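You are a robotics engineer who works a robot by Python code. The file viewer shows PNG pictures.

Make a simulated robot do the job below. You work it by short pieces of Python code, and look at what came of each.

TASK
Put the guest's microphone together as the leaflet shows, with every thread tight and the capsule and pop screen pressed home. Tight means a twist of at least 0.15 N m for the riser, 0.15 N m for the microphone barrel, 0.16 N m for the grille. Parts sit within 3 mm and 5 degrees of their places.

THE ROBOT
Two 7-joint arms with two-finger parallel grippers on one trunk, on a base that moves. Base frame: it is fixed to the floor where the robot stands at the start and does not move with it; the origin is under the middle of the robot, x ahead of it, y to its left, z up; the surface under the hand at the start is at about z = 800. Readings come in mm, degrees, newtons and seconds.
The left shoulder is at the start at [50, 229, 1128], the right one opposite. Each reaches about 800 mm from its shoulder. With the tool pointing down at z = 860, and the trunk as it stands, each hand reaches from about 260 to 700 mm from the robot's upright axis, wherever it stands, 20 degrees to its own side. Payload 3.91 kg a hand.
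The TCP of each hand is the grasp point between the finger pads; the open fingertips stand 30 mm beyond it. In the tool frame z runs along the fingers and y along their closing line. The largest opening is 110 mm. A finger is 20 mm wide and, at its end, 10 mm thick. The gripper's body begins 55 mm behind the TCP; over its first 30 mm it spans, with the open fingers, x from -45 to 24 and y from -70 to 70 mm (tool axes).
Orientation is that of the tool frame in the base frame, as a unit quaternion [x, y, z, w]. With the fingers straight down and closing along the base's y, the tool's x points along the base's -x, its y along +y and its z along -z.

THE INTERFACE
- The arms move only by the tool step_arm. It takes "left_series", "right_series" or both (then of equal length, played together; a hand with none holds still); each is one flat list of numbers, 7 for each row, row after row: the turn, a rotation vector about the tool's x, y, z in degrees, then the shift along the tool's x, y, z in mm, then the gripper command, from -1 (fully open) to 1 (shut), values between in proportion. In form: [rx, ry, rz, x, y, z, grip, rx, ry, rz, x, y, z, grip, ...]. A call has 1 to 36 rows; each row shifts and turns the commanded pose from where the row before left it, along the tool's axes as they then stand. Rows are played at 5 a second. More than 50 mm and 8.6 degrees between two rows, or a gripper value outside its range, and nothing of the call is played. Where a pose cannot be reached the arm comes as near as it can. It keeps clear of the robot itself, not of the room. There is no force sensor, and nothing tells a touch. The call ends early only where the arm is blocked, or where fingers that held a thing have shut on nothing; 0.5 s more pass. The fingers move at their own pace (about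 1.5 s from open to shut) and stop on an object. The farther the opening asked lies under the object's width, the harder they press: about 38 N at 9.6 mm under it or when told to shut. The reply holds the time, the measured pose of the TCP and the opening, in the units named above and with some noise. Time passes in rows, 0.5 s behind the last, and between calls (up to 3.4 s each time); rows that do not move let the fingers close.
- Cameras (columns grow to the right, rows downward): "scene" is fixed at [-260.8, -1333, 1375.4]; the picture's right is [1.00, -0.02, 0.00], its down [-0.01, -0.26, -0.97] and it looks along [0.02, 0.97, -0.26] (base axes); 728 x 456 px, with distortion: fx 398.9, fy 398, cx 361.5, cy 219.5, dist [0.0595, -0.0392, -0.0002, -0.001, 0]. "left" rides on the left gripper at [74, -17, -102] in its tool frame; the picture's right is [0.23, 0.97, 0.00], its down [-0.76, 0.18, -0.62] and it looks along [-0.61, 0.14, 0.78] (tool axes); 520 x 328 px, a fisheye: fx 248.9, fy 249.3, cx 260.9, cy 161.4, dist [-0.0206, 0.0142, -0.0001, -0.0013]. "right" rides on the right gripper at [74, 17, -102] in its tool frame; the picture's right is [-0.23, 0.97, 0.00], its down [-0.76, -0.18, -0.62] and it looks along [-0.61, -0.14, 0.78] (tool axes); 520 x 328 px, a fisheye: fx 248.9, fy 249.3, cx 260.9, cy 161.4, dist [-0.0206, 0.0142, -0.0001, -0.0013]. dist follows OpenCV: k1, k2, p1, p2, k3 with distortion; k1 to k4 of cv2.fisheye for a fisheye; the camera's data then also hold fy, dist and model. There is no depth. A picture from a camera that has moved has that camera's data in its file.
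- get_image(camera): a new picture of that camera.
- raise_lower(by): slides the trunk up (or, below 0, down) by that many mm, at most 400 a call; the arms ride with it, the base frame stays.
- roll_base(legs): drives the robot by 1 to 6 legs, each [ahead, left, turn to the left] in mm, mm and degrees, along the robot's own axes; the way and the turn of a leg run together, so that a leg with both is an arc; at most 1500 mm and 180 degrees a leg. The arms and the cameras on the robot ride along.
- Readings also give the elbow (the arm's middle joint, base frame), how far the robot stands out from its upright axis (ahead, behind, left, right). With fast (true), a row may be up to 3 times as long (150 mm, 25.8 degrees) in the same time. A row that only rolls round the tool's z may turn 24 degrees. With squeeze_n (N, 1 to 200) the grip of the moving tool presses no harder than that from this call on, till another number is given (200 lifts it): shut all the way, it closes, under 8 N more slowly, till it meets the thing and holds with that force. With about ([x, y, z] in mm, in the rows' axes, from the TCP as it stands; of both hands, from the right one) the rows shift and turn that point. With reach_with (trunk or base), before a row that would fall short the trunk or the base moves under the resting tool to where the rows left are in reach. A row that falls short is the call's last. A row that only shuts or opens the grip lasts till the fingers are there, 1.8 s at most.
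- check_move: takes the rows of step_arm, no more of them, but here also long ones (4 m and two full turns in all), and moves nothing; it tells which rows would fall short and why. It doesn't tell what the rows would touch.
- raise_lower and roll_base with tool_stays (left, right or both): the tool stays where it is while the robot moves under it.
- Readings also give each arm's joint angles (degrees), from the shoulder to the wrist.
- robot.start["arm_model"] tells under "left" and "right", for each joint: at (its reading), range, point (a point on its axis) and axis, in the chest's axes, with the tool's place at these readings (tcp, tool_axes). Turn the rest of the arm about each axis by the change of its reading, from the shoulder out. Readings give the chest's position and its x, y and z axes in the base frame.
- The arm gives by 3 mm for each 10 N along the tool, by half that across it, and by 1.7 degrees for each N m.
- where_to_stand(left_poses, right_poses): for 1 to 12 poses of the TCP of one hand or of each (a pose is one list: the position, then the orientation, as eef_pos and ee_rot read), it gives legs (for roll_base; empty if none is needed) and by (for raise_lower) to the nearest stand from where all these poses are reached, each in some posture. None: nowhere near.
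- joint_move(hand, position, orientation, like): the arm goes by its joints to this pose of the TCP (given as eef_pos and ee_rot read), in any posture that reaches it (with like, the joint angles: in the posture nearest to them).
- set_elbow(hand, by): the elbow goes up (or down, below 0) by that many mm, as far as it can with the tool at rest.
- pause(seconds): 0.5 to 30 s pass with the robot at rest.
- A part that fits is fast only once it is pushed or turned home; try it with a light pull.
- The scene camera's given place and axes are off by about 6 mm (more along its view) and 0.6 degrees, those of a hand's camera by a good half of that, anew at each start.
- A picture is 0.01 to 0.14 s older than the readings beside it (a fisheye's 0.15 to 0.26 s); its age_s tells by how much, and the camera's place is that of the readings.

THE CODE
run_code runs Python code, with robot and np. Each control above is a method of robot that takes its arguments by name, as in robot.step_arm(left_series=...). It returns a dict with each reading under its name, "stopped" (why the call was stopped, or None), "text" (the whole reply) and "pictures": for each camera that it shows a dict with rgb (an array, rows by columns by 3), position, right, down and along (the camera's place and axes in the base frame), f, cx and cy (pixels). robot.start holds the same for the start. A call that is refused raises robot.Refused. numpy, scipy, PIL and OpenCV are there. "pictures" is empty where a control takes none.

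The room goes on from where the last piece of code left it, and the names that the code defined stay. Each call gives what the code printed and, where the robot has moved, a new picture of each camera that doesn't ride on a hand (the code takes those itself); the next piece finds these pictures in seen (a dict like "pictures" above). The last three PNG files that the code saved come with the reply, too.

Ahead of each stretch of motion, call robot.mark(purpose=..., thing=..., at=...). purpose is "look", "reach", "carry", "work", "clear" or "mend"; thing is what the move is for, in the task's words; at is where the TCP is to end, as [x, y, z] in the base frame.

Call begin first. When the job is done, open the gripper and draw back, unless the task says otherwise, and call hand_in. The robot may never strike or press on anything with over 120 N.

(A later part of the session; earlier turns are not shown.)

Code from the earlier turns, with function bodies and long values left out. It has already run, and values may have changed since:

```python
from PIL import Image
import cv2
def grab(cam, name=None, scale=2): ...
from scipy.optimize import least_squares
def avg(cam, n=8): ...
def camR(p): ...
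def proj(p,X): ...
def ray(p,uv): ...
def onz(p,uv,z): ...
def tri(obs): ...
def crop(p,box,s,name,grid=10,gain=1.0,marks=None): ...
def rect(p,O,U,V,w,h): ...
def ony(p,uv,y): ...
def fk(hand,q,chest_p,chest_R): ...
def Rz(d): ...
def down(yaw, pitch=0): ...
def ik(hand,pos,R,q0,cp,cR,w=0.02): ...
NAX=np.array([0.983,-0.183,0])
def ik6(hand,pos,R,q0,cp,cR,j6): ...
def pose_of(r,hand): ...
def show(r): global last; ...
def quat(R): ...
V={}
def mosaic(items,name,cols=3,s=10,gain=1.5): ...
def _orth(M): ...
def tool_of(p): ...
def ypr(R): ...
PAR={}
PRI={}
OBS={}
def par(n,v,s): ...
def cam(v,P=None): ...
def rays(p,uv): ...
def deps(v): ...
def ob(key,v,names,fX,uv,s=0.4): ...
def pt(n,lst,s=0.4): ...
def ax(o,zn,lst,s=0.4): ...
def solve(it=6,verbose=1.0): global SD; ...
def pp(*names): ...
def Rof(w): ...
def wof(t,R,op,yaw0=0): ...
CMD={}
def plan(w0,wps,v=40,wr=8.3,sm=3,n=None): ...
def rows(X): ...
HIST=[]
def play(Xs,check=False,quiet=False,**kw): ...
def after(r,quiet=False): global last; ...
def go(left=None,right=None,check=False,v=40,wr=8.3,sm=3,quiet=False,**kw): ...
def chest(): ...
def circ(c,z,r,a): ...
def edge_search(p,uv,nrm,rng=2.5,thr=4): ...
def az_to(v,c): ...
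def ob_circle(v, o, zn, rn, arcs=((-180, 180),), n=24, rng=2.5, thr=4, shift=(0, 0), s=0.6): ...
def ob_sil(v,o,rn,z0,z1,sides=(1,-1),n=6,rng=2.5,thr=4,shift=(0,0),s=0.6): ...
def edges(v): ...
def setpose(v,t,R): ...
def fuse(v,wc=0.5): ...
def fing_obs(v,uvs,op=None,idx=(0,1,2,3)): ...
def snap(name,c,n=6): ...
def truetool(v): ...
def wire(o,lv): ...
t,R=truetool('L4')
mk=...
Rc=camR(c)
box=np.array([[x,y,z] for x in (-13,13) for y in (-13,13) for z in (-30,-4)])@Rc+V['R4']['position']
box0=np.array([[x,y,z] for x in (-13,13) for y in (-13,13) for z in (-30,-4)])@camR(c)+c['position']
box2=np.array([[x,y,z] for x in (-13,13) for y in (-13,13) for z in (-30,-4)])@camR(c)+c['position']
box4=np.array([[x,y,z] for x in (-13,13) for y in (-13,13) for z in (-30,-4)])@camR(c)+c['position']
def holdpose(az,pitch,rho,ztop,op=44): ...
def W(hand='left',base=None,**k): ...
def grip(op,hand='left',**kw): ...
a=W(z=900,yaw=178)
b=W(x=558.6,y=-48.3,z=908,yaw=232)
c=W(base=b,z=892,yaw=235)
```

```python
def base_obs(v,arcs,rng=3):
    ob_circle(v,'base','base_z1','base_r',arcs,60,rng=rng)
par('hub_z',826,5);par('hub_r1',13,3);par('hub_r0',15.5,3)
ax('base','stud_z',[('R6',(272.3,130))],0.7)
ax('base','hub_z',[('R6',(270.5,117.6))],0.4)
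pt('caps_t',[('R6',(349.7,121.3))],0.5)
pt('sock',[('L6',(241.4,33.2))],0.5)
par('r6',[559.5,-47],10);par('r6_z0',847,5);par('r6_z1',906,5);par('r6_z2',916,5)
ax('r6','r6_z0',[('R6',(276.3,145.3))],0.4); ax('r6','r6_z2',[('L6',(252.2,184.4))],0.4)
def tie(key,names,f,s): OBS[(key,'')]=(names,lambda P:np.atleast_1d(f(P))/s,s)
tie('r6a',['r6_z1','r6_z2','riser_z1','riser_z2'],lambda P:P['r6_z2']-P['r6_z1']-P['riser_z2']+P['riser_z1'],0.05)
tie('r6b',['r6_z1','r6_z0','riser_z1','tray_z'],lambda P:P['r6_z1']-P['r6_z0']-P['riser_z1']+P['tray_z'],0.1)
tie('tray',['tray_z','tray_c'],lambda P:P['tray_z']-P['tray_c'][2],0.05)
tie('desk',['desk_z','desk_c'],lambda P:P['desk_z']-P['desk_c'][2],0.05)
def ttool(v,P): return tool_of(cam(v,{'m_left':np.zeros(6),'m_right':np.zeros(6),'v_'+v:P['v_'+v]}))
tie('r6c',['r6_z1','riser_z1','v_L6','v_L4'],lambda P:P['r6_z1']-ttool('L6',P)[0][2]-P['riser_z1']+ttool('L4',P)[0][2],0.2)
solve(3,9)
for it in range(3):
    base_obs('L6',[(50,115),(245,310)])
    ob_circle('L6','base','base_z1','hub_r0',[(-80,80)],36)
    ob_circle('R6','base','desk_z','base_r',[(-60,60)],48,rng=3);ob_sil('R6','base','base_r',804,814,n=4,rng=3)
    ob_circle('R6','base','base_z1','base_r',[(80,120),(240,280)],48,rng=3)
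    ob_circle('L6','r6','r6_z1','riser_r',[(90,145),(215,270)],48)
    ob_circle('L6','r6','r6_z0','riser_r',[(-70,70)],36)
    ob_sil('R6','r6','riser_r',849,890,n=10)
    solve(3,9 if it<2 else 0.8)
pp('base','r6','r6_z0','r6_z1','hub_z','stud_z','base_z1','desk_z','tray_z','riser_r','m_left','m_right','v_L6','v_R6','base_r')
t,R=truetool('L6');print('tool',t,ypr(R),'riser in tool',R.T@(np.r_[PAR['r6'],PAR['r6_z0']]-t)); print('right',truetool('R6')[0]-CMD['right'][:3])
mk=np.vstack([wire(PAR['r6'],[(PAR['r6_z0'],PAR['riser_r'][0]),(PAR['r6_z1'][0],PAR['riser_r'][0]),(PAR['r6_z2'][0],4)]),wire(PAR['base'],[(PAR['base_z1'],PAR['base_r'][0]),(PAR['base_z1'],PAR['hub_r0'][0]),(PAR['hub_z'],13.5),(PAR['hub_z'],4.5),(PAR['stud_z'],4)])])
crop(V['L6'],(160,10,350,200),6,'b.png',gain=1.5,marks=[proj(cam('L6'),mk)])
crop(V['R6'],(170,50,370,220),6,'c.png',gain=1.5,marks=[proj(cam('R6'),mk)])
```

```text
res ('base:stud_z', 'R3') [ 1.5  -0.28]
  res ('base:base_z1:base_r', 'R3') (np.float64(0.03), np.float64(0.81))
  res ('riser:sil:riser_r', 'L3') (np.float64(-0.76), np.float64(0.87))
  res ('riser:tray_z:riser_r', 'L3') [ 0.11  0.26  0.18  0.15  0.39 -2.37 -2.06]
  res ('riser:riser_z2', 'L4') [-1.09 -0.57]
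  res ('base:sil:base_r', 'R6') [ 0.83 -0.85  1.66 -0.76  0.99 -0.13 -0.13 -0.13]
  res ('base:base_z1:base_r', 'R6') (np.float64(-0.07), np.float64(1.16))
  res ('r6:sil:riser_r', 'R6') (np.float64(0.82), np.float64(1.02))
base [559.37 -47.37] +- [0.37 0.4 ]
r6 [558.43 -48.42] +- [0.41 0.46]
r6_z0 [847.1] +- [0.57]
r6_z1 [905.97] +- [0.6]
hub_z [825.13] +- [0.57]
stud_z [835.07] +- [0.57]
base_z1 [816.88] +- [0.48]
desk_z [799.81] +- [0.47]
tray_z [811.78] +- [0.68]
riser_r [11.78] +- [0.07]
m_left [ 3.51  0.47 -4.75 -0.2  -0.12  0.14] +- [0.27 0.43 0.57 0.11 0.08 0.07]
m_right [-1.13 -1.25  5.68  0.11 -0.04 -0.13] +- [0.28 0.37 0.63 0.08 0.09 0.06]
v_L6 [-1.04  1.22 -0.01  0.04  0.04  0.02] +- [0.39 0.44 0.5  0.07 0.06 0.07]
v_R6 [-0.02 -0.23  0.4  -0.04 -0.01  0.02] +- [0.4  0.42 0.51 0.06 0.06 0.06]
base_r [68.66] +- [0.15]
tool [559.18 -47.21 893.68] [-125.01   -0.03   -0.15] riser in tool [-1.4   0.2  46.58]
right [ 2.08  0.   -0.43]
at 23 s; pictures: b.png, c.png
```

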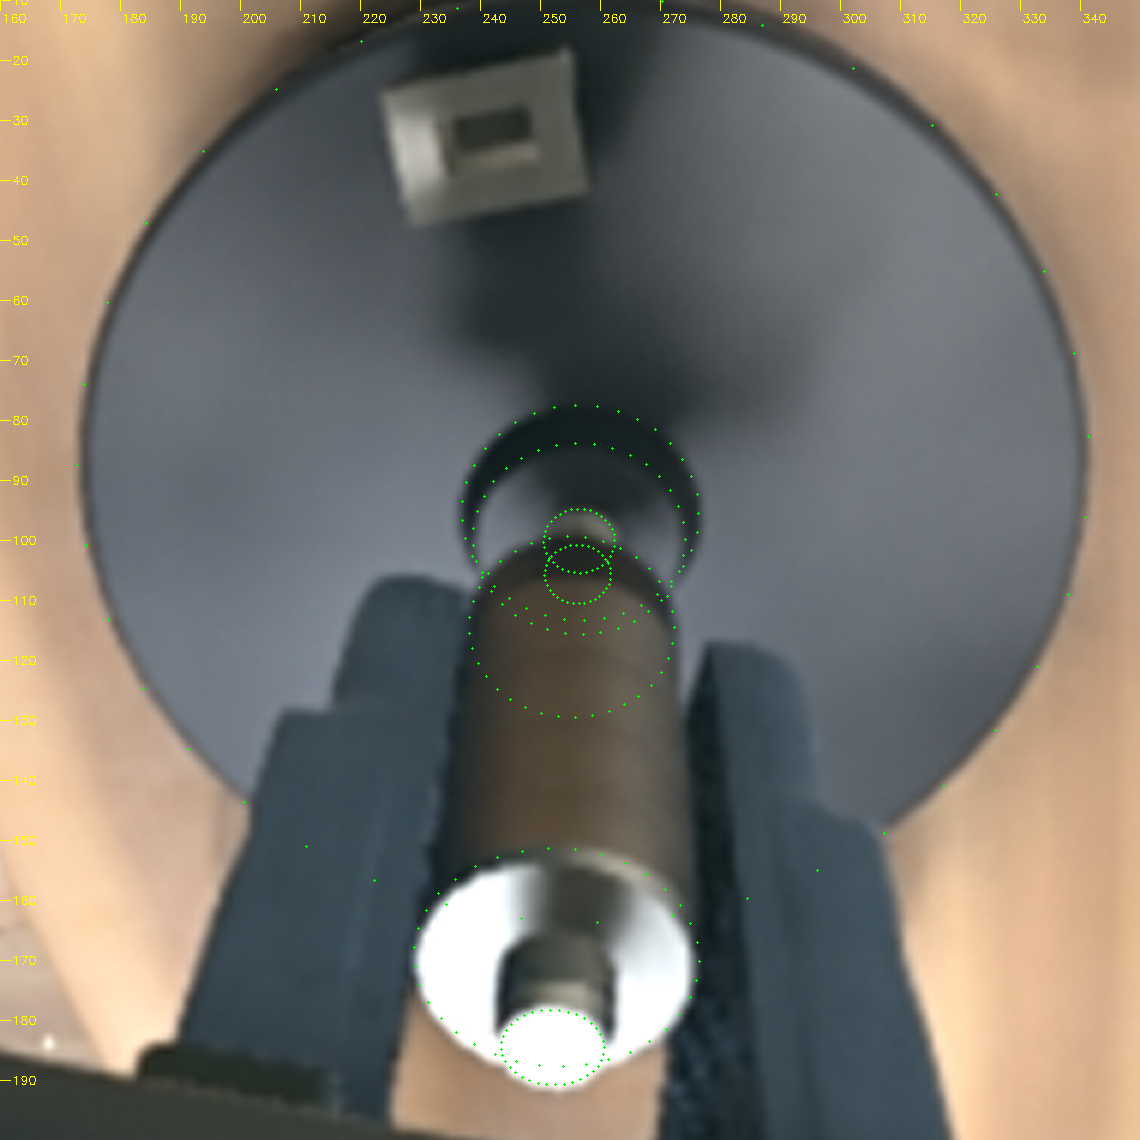

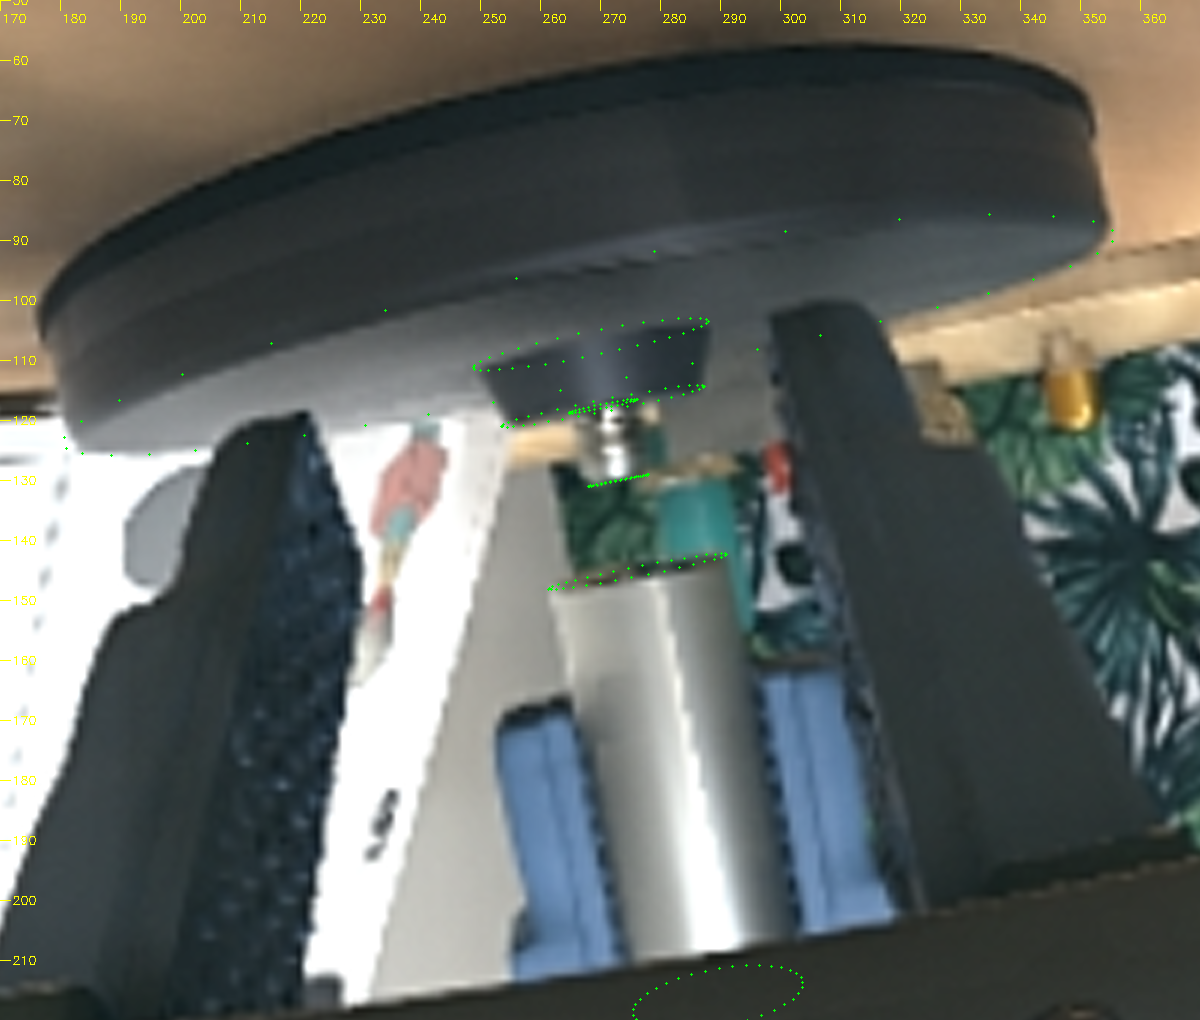

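```python
robot.mark(purpose='carry',thing='riser',at=[559.2,-47.6,876])
go(left=[W(dx=0.6,dy=0.7,z=885),W(dx=0.6,dy=0.7,z=876)],right=[W('right',dz=-9.2)],v=4)
snap('L7','left');snap('R7','right')
def RV(v,name='c.png',box=(225,85,325,215),s=8,gain=1.4,mk=None):
    crop(V[v],box,s,name,gain=gain,marks=None if mk is None else [proj(cam(v),mk)])
crop(V['L7'],(160,10,350,200),5,'b.png',gain=1.5); RV('R7')
```

```text
t 24.6 stopped None {"left joints allow a turn about the tool's z of": [320.0, -20.0], "right joints allow a turn about the tool's z of": [350.0, -40.0]} chest [160.7, 73.5, 1167.8]
  left cmd [559.2 -47.6 876.  235.   -0.1   0.    0. ] 
     read-cmd [ 0.7   1.    1.4  -0.08 -0.05 -0.05] cam-cmd [ 0.31 -0.47  3.69 -0.04  0.02 -0.04] open 23.4 
     q [85.2, 13.5, -102.4, 93.9, -95.7, 77.0, 152.9] elb [581.5, 246.1, 1141.0] l 348
  right cmd [ 521.27 -112.92  837.84   60.     58.      0.     44.  ] 
     read-cmd [ 2.73  0.72  5.26  0.22  0.8  -0.05] cam-cmd [ 0.58  0.88  3.78  0.18  0.87 -0.07] open 43.0 
     q [84.7, 46.9, -129.6, 108.9, -143.0, -9.1, -151.6] elb [297.7, -429.2, 1133.2] l -367
at 25 s; pictures: scene, b.png, c.png
```

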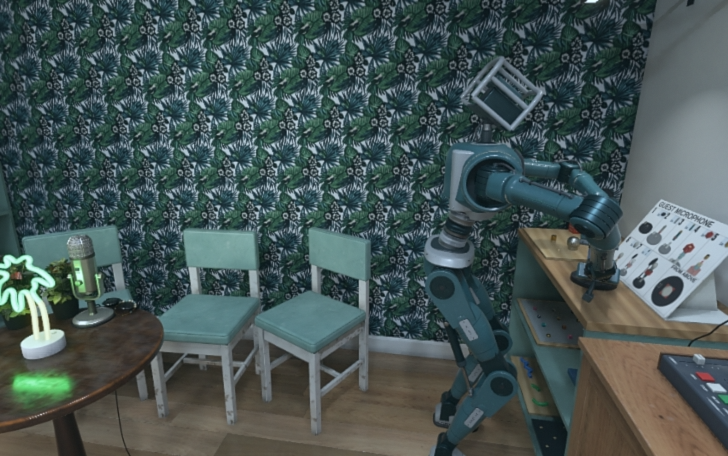

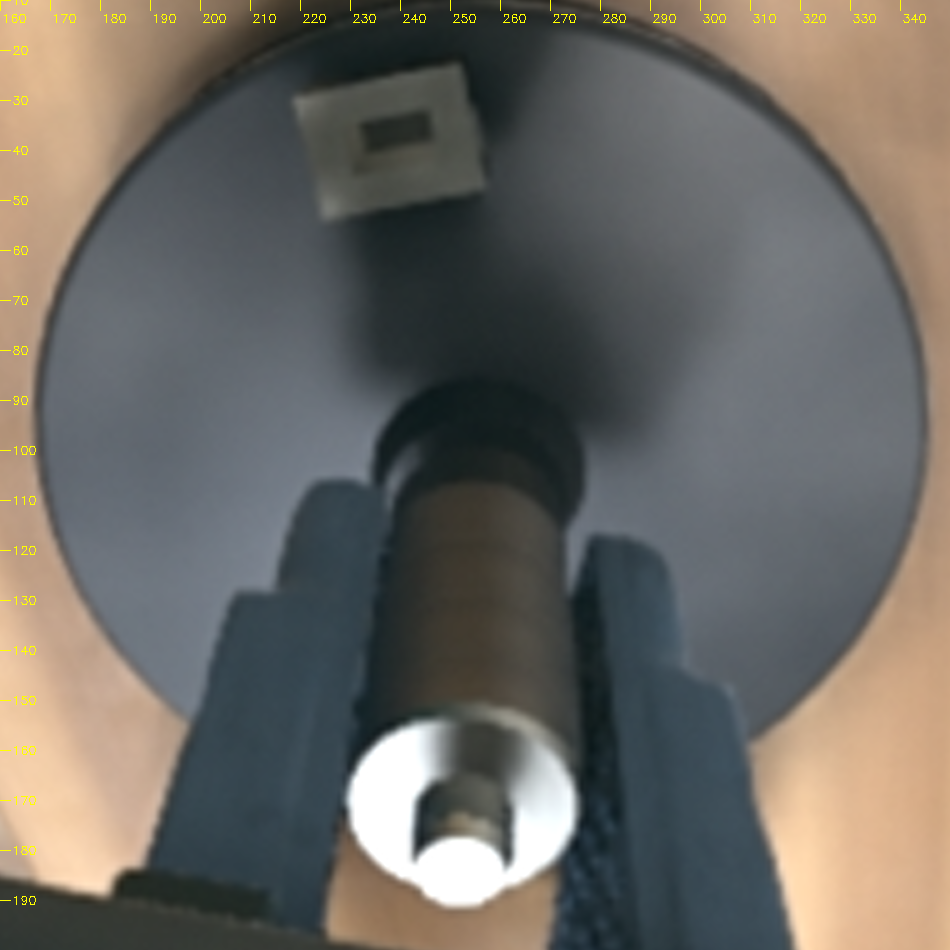

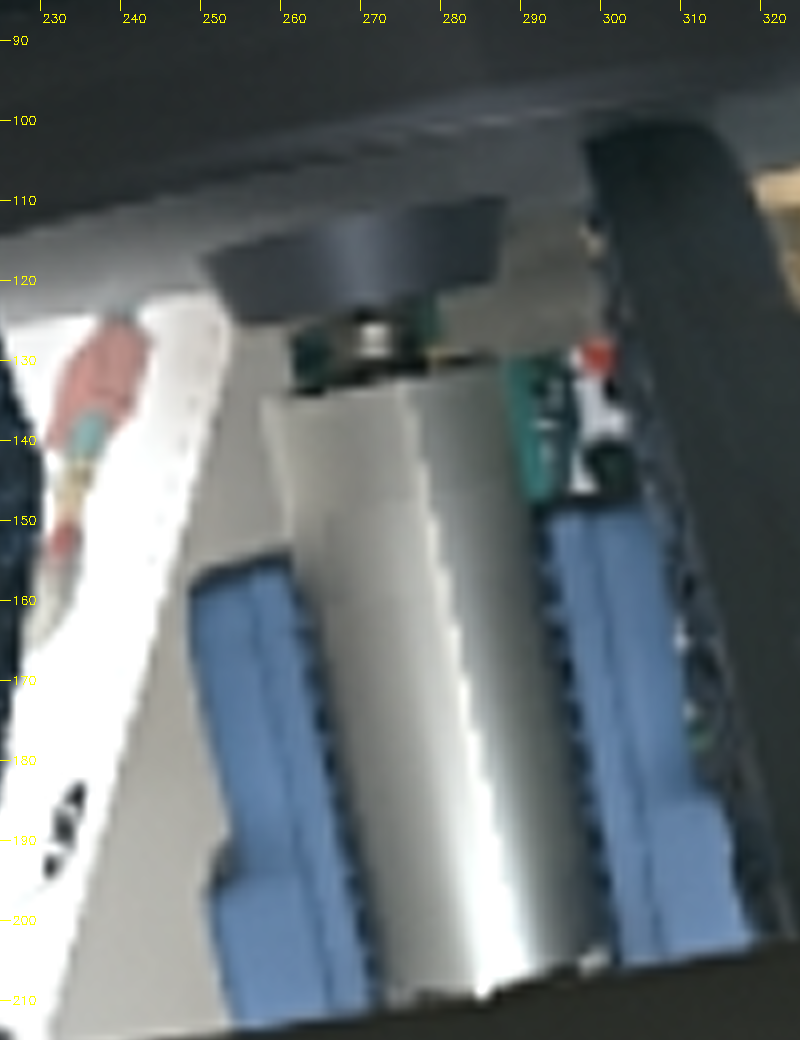

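```python
def side(v,c,z0,z1,hw=30,s=10,gain=1.4,name=None):
    p=cam(v); d=np.r_[c[:2]-p['position'][:2],0]; d/=np.linalg.norm(d); u=np.array([d[1],-d[0],0])
    q=dict(p); q['rgb']=p['rgb']*gain
    im=rect(q,np.r_[c[:2],z1]-hw*u,2*hw*u,np.array([0,0,z0-z1]),int(2*hw*s)+1,int((z1-z0)*s)+1).copy()
    for z in range(int(np.ceil(z0/5))*5,int(z1),5):
        Y=int((z1-z)*s); cv2.line(im,(0,Y),(12,Y),(255,255,0),1); cv2.putText(im,str(z),(14,Y+4),0,0.4,(255,255,0),1)
    for x in range(-int(hw//5)*5,int(hw),5):
        X=int((x+hw)*s); cv2.line(im,(X,0),(X,10),(255,255,0),1); cv2.putText(im,str(x),(X+2,22),0,0.4,(255,255,0),1)
    cv2.putText(im,v,(im.shape[1]-60,im.shape[0]-10),0,0.6,(255,255,255),1)
    if name: Image.fromarray(im).save(name)
    return im
def sides(vs,c,z0,z1,name='c.png',**k): Image.fromarray(np.hstack([side(v,c,z0,z1,**k) for v in vs])).save(name)
def turn(deg,dz=0,e=(0,0),rate=18,op=None,quiet=True,**kw):
    # deg>0: clockwise seen from above, about the point e of the tool
    w0=CMD['left'].copy(); e3=np.array([e[0],e[1],0.])
    X=plan(w0,[W(dyaw=-deg,dz=dz)],wr=rate,sm=2)
    for x in X: x[:3]+=Rof(w0)@e3-Rof(x)@e3
    if op is not None: X[:,6]=op
    return play({'left':X},quiet=quiet,**kw)
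robot.mark(purpose='work',thing='riser',at=[559,-48,873])
try:
    turn(318,-3,e=(-0.8,0))
except robot.Refused as ex: print('refused',ex)
snap('L8','left');snap('R8','right')
sides(['R6','R7','R8'],PAR['base'],812,870,hw=25)
crop(V['L8'],(140,0,380,210),4,'b.png',gain=1.5)
```

```text
t 28.8 stopped None {"left joints allow a turn about the tool's z of": [0.0, -340.0]} chest [160.9, 74.1, 1167.9]
  left cmd [558.64 -47.46 873.   -83.    -0.1    0.     0.  ] 
     read-cmd [1.36 0.66 4.6  0.06 0.1  0.  ] cam-cmd [ 1.37 -0.16  6.34 -0.01  0.07 -0.09] open 23.4 
     q [89.1, 12.5, -107.2, 93.9, -92.0, 72.7, -164.7] elb [582.5, 242.5, 1156.4] l 345
  right cam-cmd [ 0.32  0.84  3.83  0.16  0.89 -0.08]
at 29 s; pictures: scene, c.png, b.png
```

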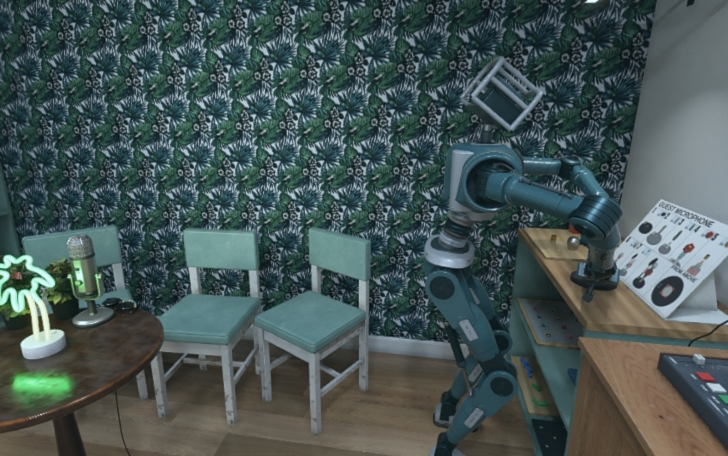

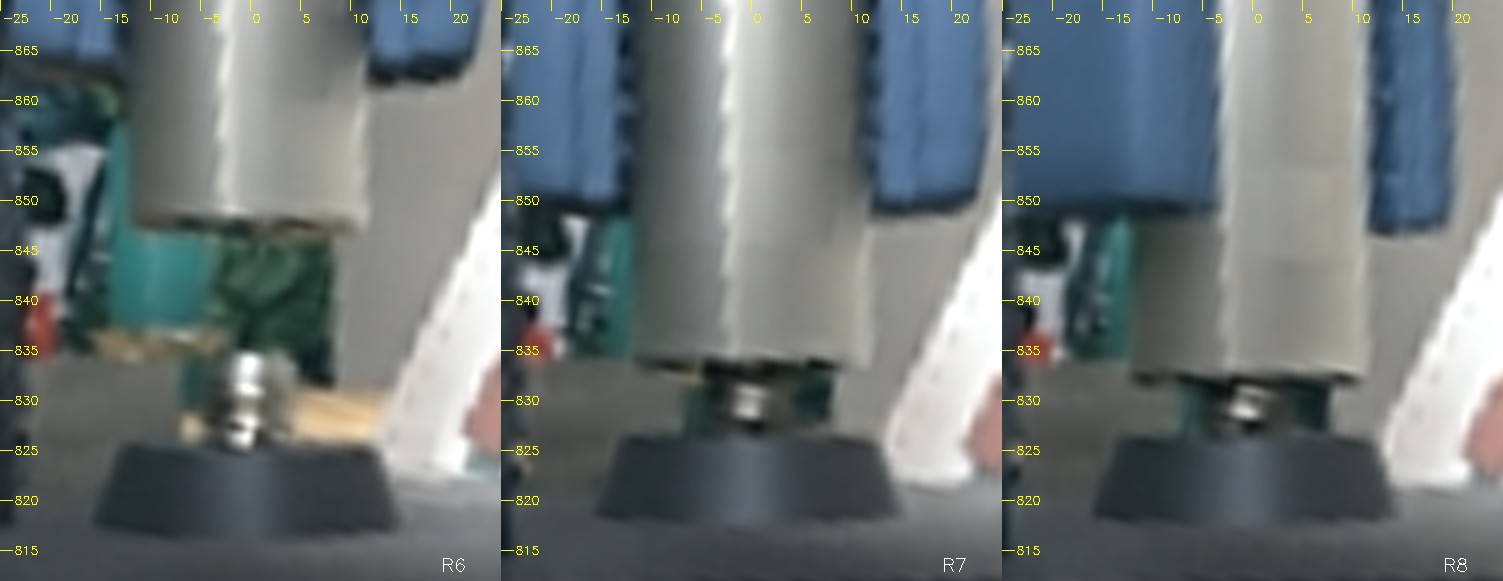

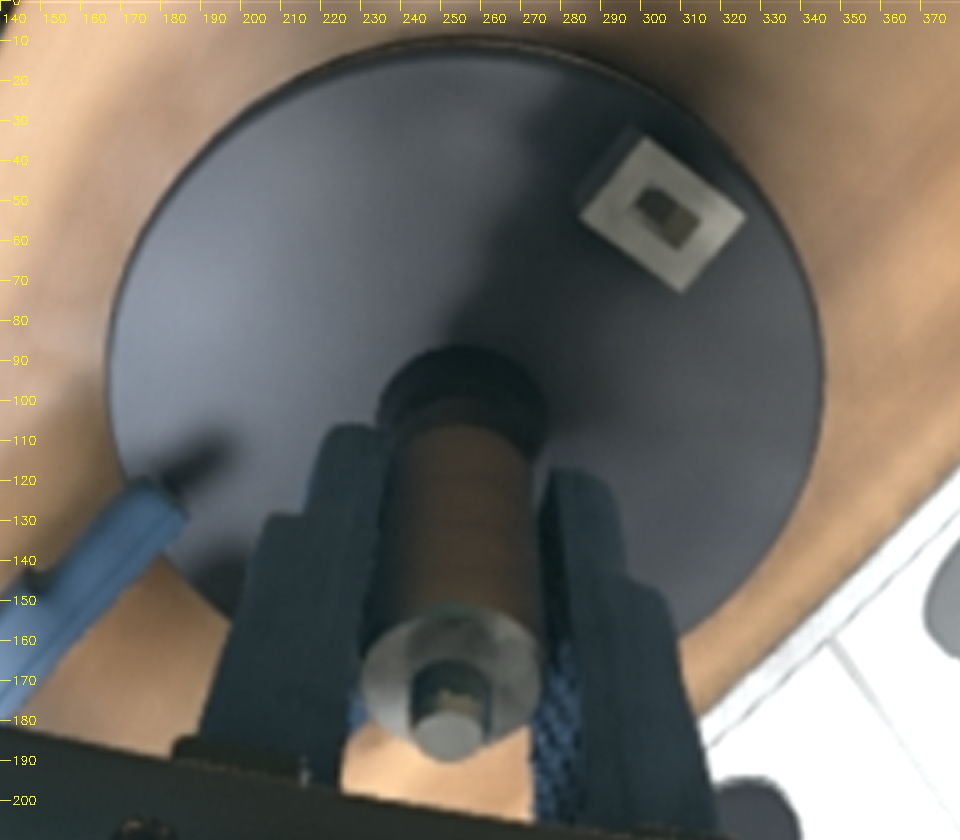

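```python
AXC=np.array([558.8,-48.4])
def seq(*parts):
    X=[parts[0]]
    for p in parts[1:]: X.append(p[1:])
    return np.vstack(X)
def rewind(z,op,yaw=245):
    a=W(z=z); b=W(base=a,op=op); c=W(base=b,x=AXC[0],y=AXC[1],yaw=yaw)
    return seq(np.array([CMD['left'],a,b]),plan(b,[c],wr=23,sm=2))
play({'left':rewind(876,38)},quiet=True)
snap('L9','left');snap('R9','right')
def refit_base(v,arcs=((45,100),(260,315)),n=2):
    deps(v)
    for it in range(n):
        base_obs(v,arcs); solve1(v)
    t,R=truetool(v); print(v,'true-cmd',t-V[v]['cmd'][:3],'axis in tool',(R.T@(np.r_[PAR['base'],t[2]]-t))[:2])
def solve1(v,extra=(),it=4):
    names=['v_'+v]+list(extra); obs=[(d,f) for (d,f,s) in OBS.values() if any(n in d for n in names)]
    sizes=np.cumsum([0]+[len(PAR[n]) for n in names])
    def F(x):
        for i,n in enumerate(names): PAR[n]=x[sizes[i]:sizes[i+1]].copy()
        return np.concatenate([f(PAR) for d,f in obs]+[(PAR[n]-PRI[n][0])/PRI[n][1] for n in names])
    s=least_squares(F,np.concatenate([PAR[n] for n in names]),loss='cauchy',f_scale=2.5,diff_step=None); F(s.x)
refit_base('L7');refit_base('L8');refit_base('L9')
sides(['R8','R9'],PAR['base'],812,870,hw=35)
crop(V['L9'],(140,0,380,210),4,'b.png',gain=1.5,marks=edges('L9'))
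```

```text
t 33.0 stopped None {"left joints allow a turn about the tool's z of": [330.0, -10.0]} chest [162.4, 73.8, 1168.4]
  left cmd [558.8 -48.4 876.  245.   -0.1   0.   38. ] 
     read-cmd [ 0.3   0.7  -0.9  -0.   -0.15  0.03] cam-cmd [ 0.46 -0.34  1.82 -0.06 -0.05  0.02] open 38.6 
     q [84.6, 13.3, -102.1, 93.8, -96.3, 77.3, 163.3] elb [580.7, 241.1, 1135.7] l 343
  right cam-cmd [ 0.5   0.76  3.76  0.16  0.91 -0.07]
L7 true-cmd [0.51 0.83 2.84] axis in tool [-0.69  0.07]
L8 true-cmd [0.61 0.52 5.55] axis in tool [-0.44  0.06]
L9 true-cmd [-0.08  0.61  0.71] axis in tool [0.65 0.42]
at 33 s; pictures: scene, c.png, b.png
```

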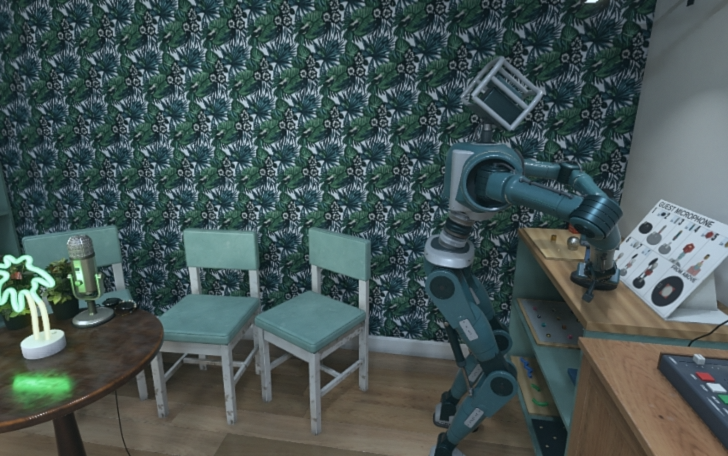

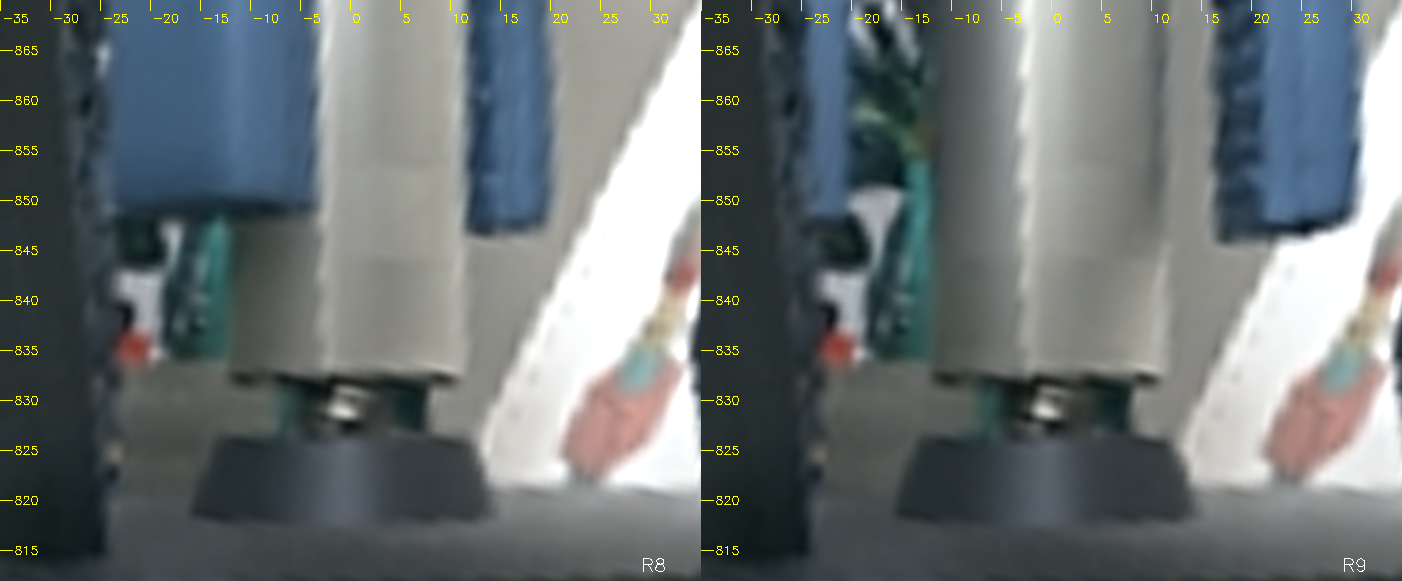

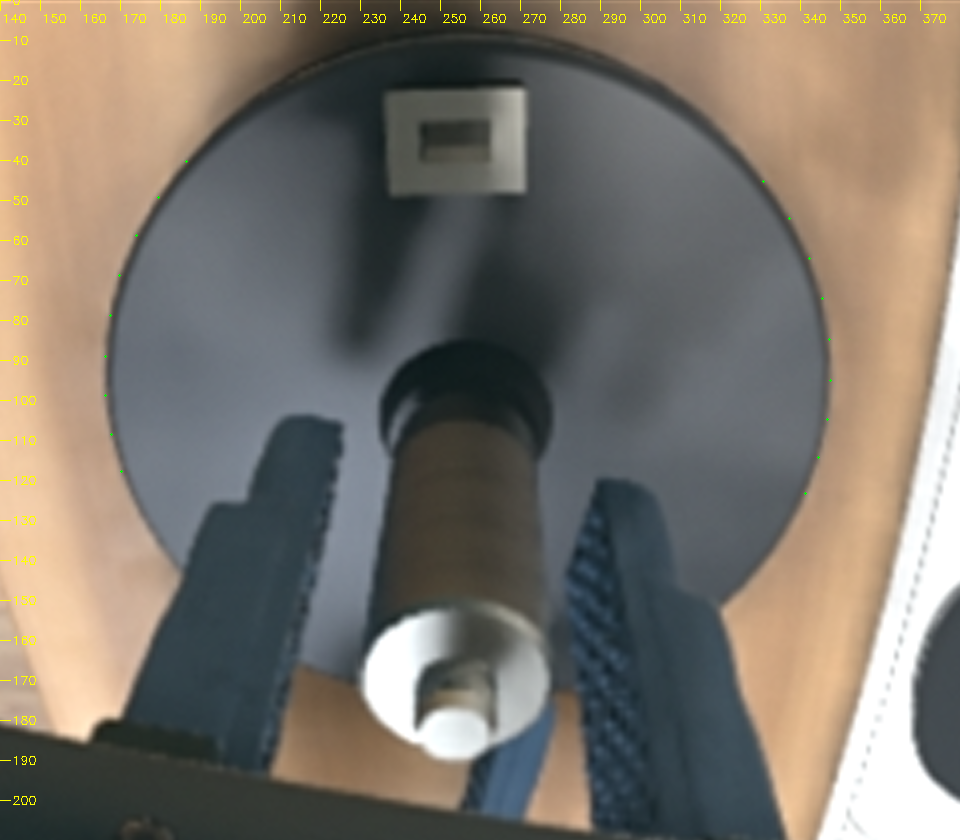

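```python
AXC=np.array([559.3,-48.1])
def stroke(w0,deg=330,dz=-2.5,rate=20):
    a=W(base=w0,x=AXC[0],y=AXC[1]); pre=[w0] if np.allclose(a,w0) else [w0,a]
    b=W(base=a,op=0)
    return seq(np.array(pre+[b]),plan(b,[W(base=b,dyaw=-deg,dz=dz)],wr=rate,sm=2))
play({'left':stroke(CMD['left'])},quiet=True)
snap('L10','left');snap('R10','right')
sides(['R7','R9','R10'],PAR['base'],812,870,hw=25)
```

```text
t 38.2 stopped None {"left joints allow a turn about the tool's z of": [0.0, -340.0]} chest [161.2, 74.2, 1173.2]
  left cmd [559.3 -48.1 873.5 -85.   -0.1   0.    0. ] 
     read-cmd [ 0.7   0.4   1.7  -0.13 -0.14  0.09] cam-cmd [ 0.66  0.26  2.13 -0.08 -0.12  0.06] open 23.4 
     q [88.4, 12.1, -107.6, 93.4, -92.8, 72.4, -166.7] elb [582.9, 235.5, 1157.5] l 338
  right cam-cmd [ 0.62  0.64  3.84  0.15  0.94 -0.06]
at 38 s; pictures: scene, c.png
```

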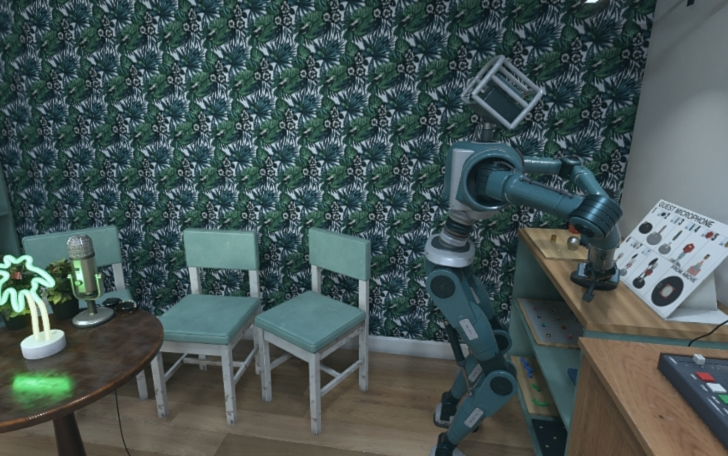

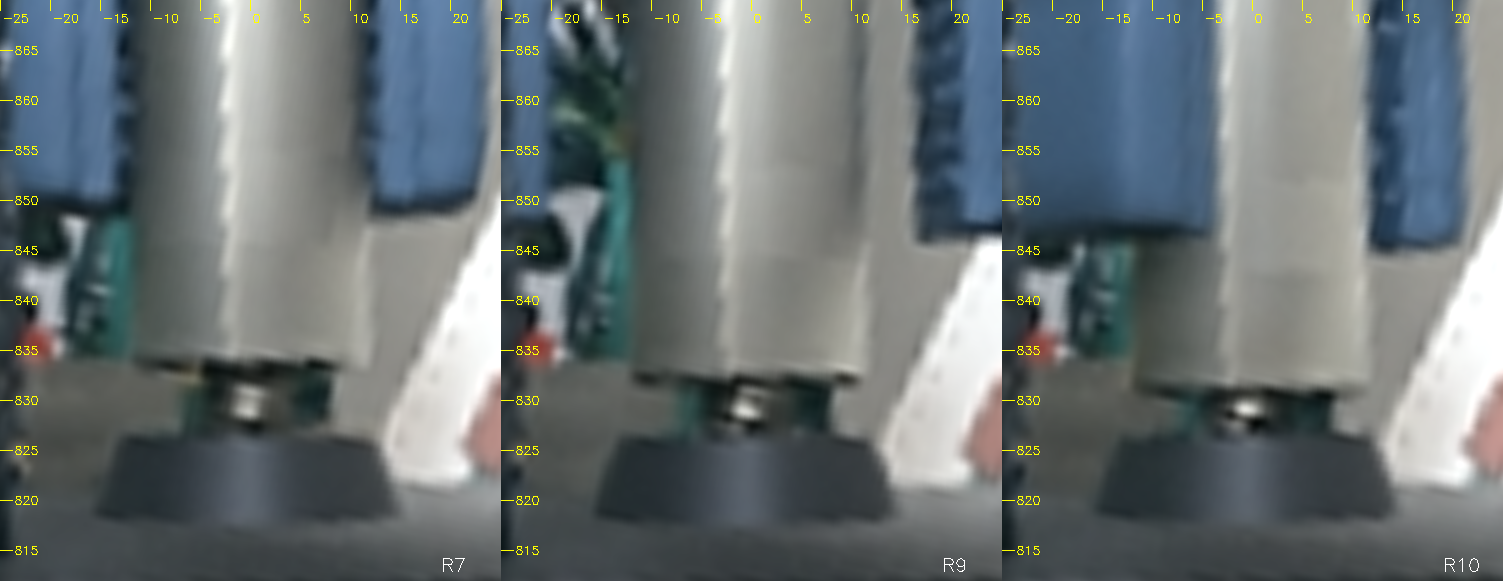

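```python
def rewind(z,op,yaw=245,unload=None):
    a=CMD['left'].copy(); b=W(base=a,op=op); c=W(base=b,x=AXC[0],y=AXC[1],z=z,yaw=yaw)
    return seq(np.array([a,b]),plan(b,[c],wr=23,sm=2))
def lag():
    h=[x for x in HIST if x[0]=='left'][-1]; return (h[3][3]+h[4][3])/2-h[2][3]
def cycle(z,op,deg=330,dz=-2.5,rate=21,yaw=245,**kw):
    X=rewind(z,op,yaw); Y=stroke(X[-1],deg,dz,rate)
    if len(X)+len(Y)-2<=36: return play({'left':seq(X,Y)},quiet=True,**kw)
    r=play({'left':X},quiet=True,**kw)
    if r['stopped']: return r
    return play({'left':Y},quiet=True)
vs=[]
for i in range(3):
    r=cycle(CMD['left'][2]+1.3,38)
    snap(f'R{11+i}','right'); snap(f'L{11+i}','left'); vs.append(f'R{11+i}')
    print('lag',lag())
    if r['stopped'] or lag()>0.25: break
sides(vs,PAR['base'],812,870,hw=25)
```

```text
t 47.4 stopped None {"left joints allow a turn about the tool's z of": [0.0, -340.0]} chest [160.8, 74.2, 1173.3]
  left cmd [559.3 -48.1 872.3 -85.   -0.1   0.    0. ] 
     read-cmd [ 1.   -1.    3.4  -0.22  0.18  0.08] cam-cmd [-0.13 -1.56  2.76 -0.25  0.13  0.06] open 23.4 
     q [87.9, 12.2, -107.2, 93.2, -93.2, 72.5, -166.9] elb [579.1, 234.1, 1156.1] l 336
  right cam-cmd [ 0.44  0.51  3.84  0.13  0.94 -0.07]
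lag -0.23629313024693488
t 56.5 stopped None {"left joints allow a turn about the tool's z of": [0.0, -340.0]} chest [160.8, 74.4, 1173.3]
  left cmd [559.3 -48.1 871.1 -85.   -0.1   0.    0. ] 
     read-cmd [2.5  0.2  2.2  0.03 0.18 0.08] cam-cmd [-0.14 -0.75  3.16 -0.14 -0.02  0.04] open 23.5 
     q [88.0, 12.1, -107.6, 93.2, -93.1, 72.2, -166.7] elb [579.1, 234.1, 1156.1] l 336
  right cam-cmd [ 0.44  0.72  3.78  0.14  0.91 -0.07]
lag -0.05394051952094969
t 65.4 stopped None {"left joints allow a turn about the tool's z of": [0.0, -340.0]} chest [161.7, 75.5, 1176.1]
  left cmd [559.3 -48.1 869.9 -85.   -0.1   0.    0. ] 
     read-cmd [ 1.1  -0.1  -0.5   0.75 -0.05  0.17] cam-cmd [-0.92  0.47  0.08  0.61 -0.02  0.09] open 23.5 
     q [86.9, 12.1, -107.4, 92.9, -94.1, 72.3, -166.0] elb [583.5, 238.4, 1152.2] l 341
  right cam-cmd [ 0.62  0.84  3.83  0.15  0.89 -0.06]
lag 0.6793389835020207
at 65 s; pictures: scene, c.png
```

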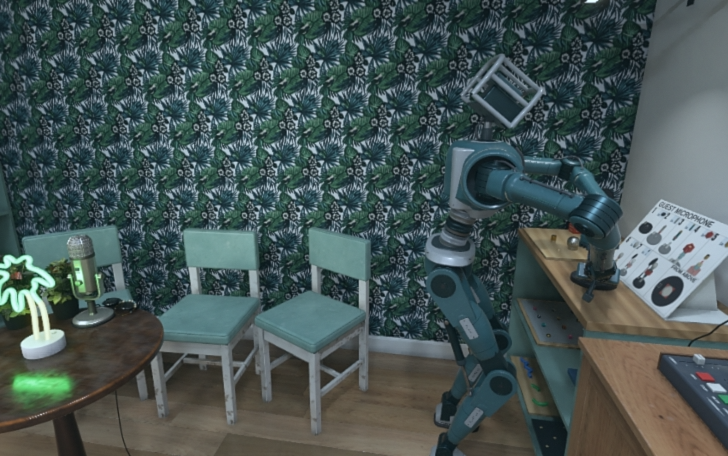

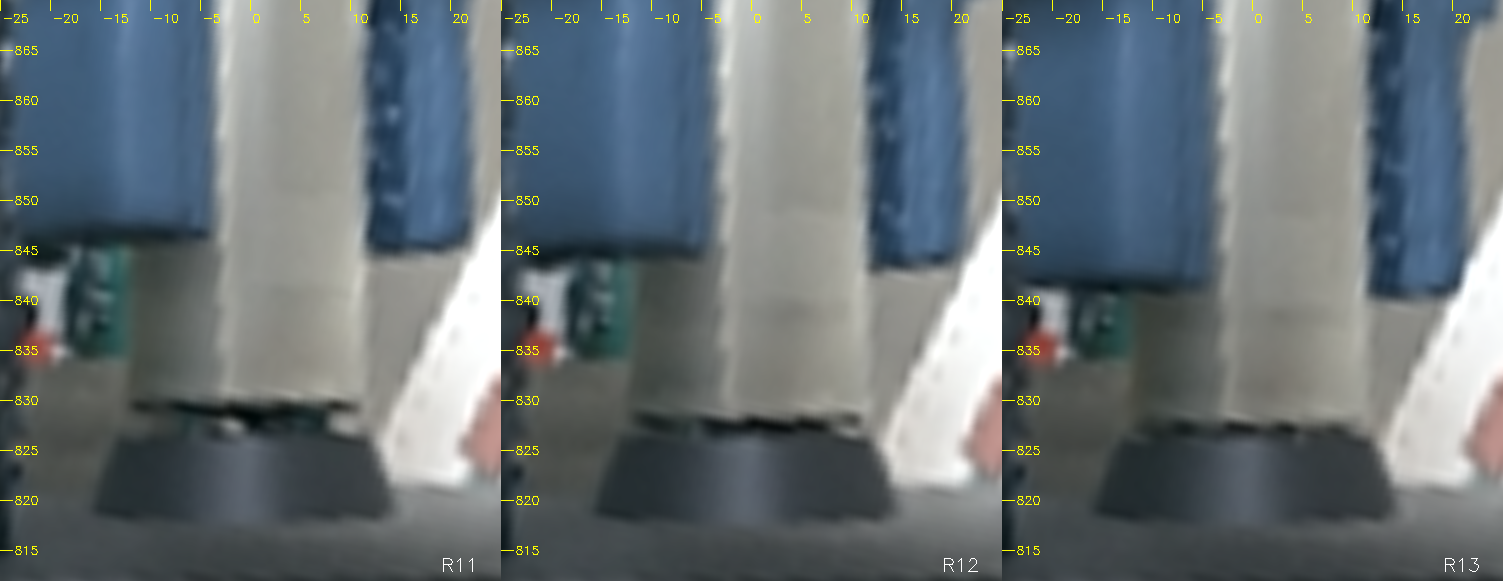

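```python
mosaic([(v,(300,55),30) for v in ('L8','L12','L13')],'a.png')
robot.mark(purpose='clear',thing='riser',at=[559.3,-48.1,940])
grip(40)
robot.mark(purpose='reach',thing='microphone barrel',at=[764.7,307.4,968])
a=W(z=950,yaw=-60,op=50); b=W(x=764.7,y=307.4,z=972,yaw=170,op=62)
try: go(left=[a,b],v=36,wr=21,quiet=True)
except robot.Refused as ex: print('refused',ex)
snap('L14','left');snap('R14','right')
crop(V['L14'],(0,0,520,230),3,'b.png',grid=20,gain=1.3,marks=[proj(cam('L14'),PAR['barrel_t'])])
sides(['R14'],PAR['base'],812,905,hw=25)
```

```text
t 66.0 stopped None {"left joints allow a turn about the tool's z of": [0.0, -340.0]} chest [161.5, 75.3, 1176.1]
  left cmd [559.3 -48.1 869.9 -85.   -0.1   0.   40. ] 
     read-cmd [0.6  0.5  0.2  0.11 0.18 0.08] cam-cmd [-0.28 -0.44  1.29  0.02  0.01  0.01] open 40.3 
     q [86.9, 12.1, -107.4, 93.0, -94.1, 72.2, -166.5] elb [583.5, 238.4, 1152.2] l 341
  right cam-cmd [ 0.55  0.52  3.85  0.12  0.9  -0.06]
refused row 3 steps farther than a row can; nothing moved
at 66 s; pictures: scene, a.png, b.png, c.png
```

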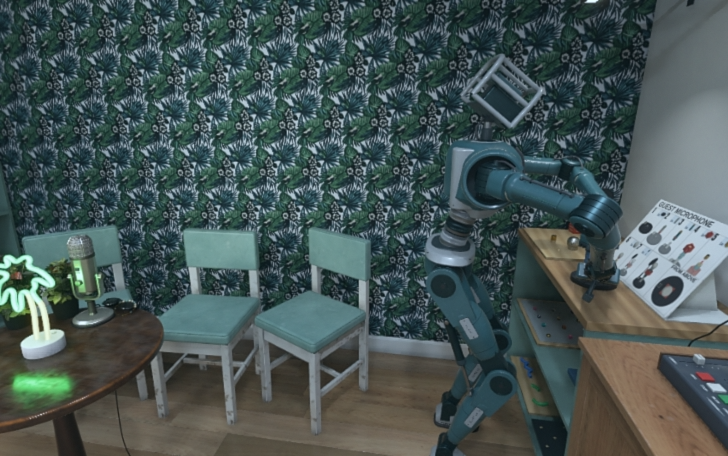

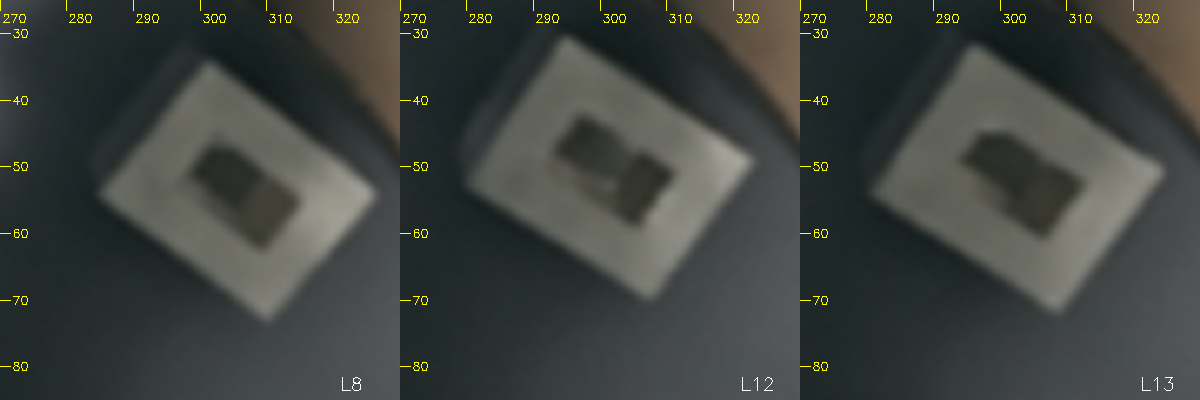

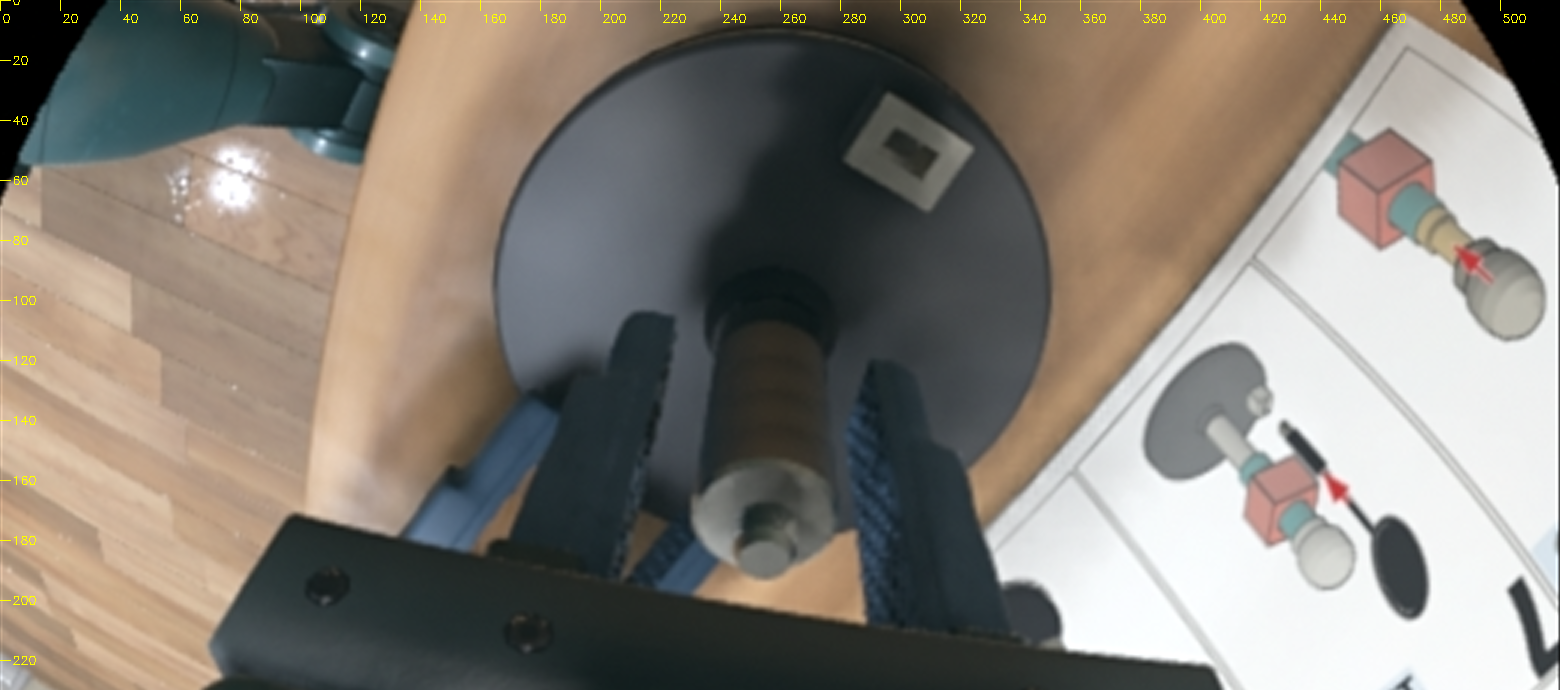

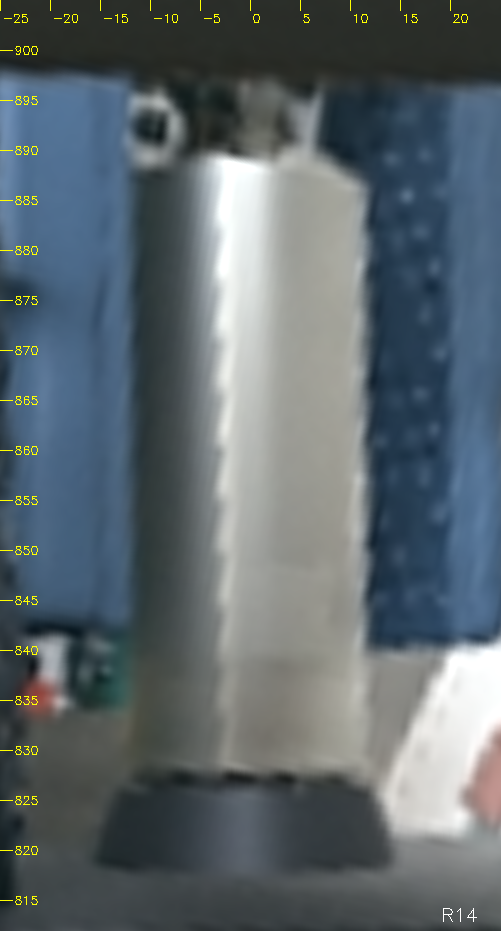

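```python
robot.mark(purpose='reach',thing='microphone barrel',at=[764.7,307.4,972])
a=W(z=950,yaw=-55,op=50); b=W(x=764.7,y=307.4,z=972,yaw=140,op=62)
go(left=[a,b],v=30,wr=8.5,quiet=True)
snap('L15','left');snap('R15','right')
crop(V['L15'],(0,0,520,230),3,'b.png',grid=20,gain=1.3,marks=[proj(cam('L15'),PAR['barrel_t'])])
sides(['R15'],PAR['base'],812,905,hw=25)
```

```text
t 72.3 stopped None {"left joints allow a turn about the tool's z of": [170.0, -170.0]} chest [161.1, 74.3, 1170.6]
  left cmd [764.7 307.4 972.  140.   -0.1   0.   62. ] 
     read-cmd [-1.2   2.8  -0.1   0.12  0.17  0.15] cam-cmd [-0.68  0.35  1.89  0.11  0.06  0.14] open 60.3 
     q [102.8, 58.3, -110.8, 80.8, -81.5, 81.4, -2.8] elb [513.5, 474.8, 1203.9] l 561
  right cam-cmd [ 0.53  0.63  3.81  0.14  0.93 -0.06]
at 72 s; pictures: scene, b.png, c.png
```

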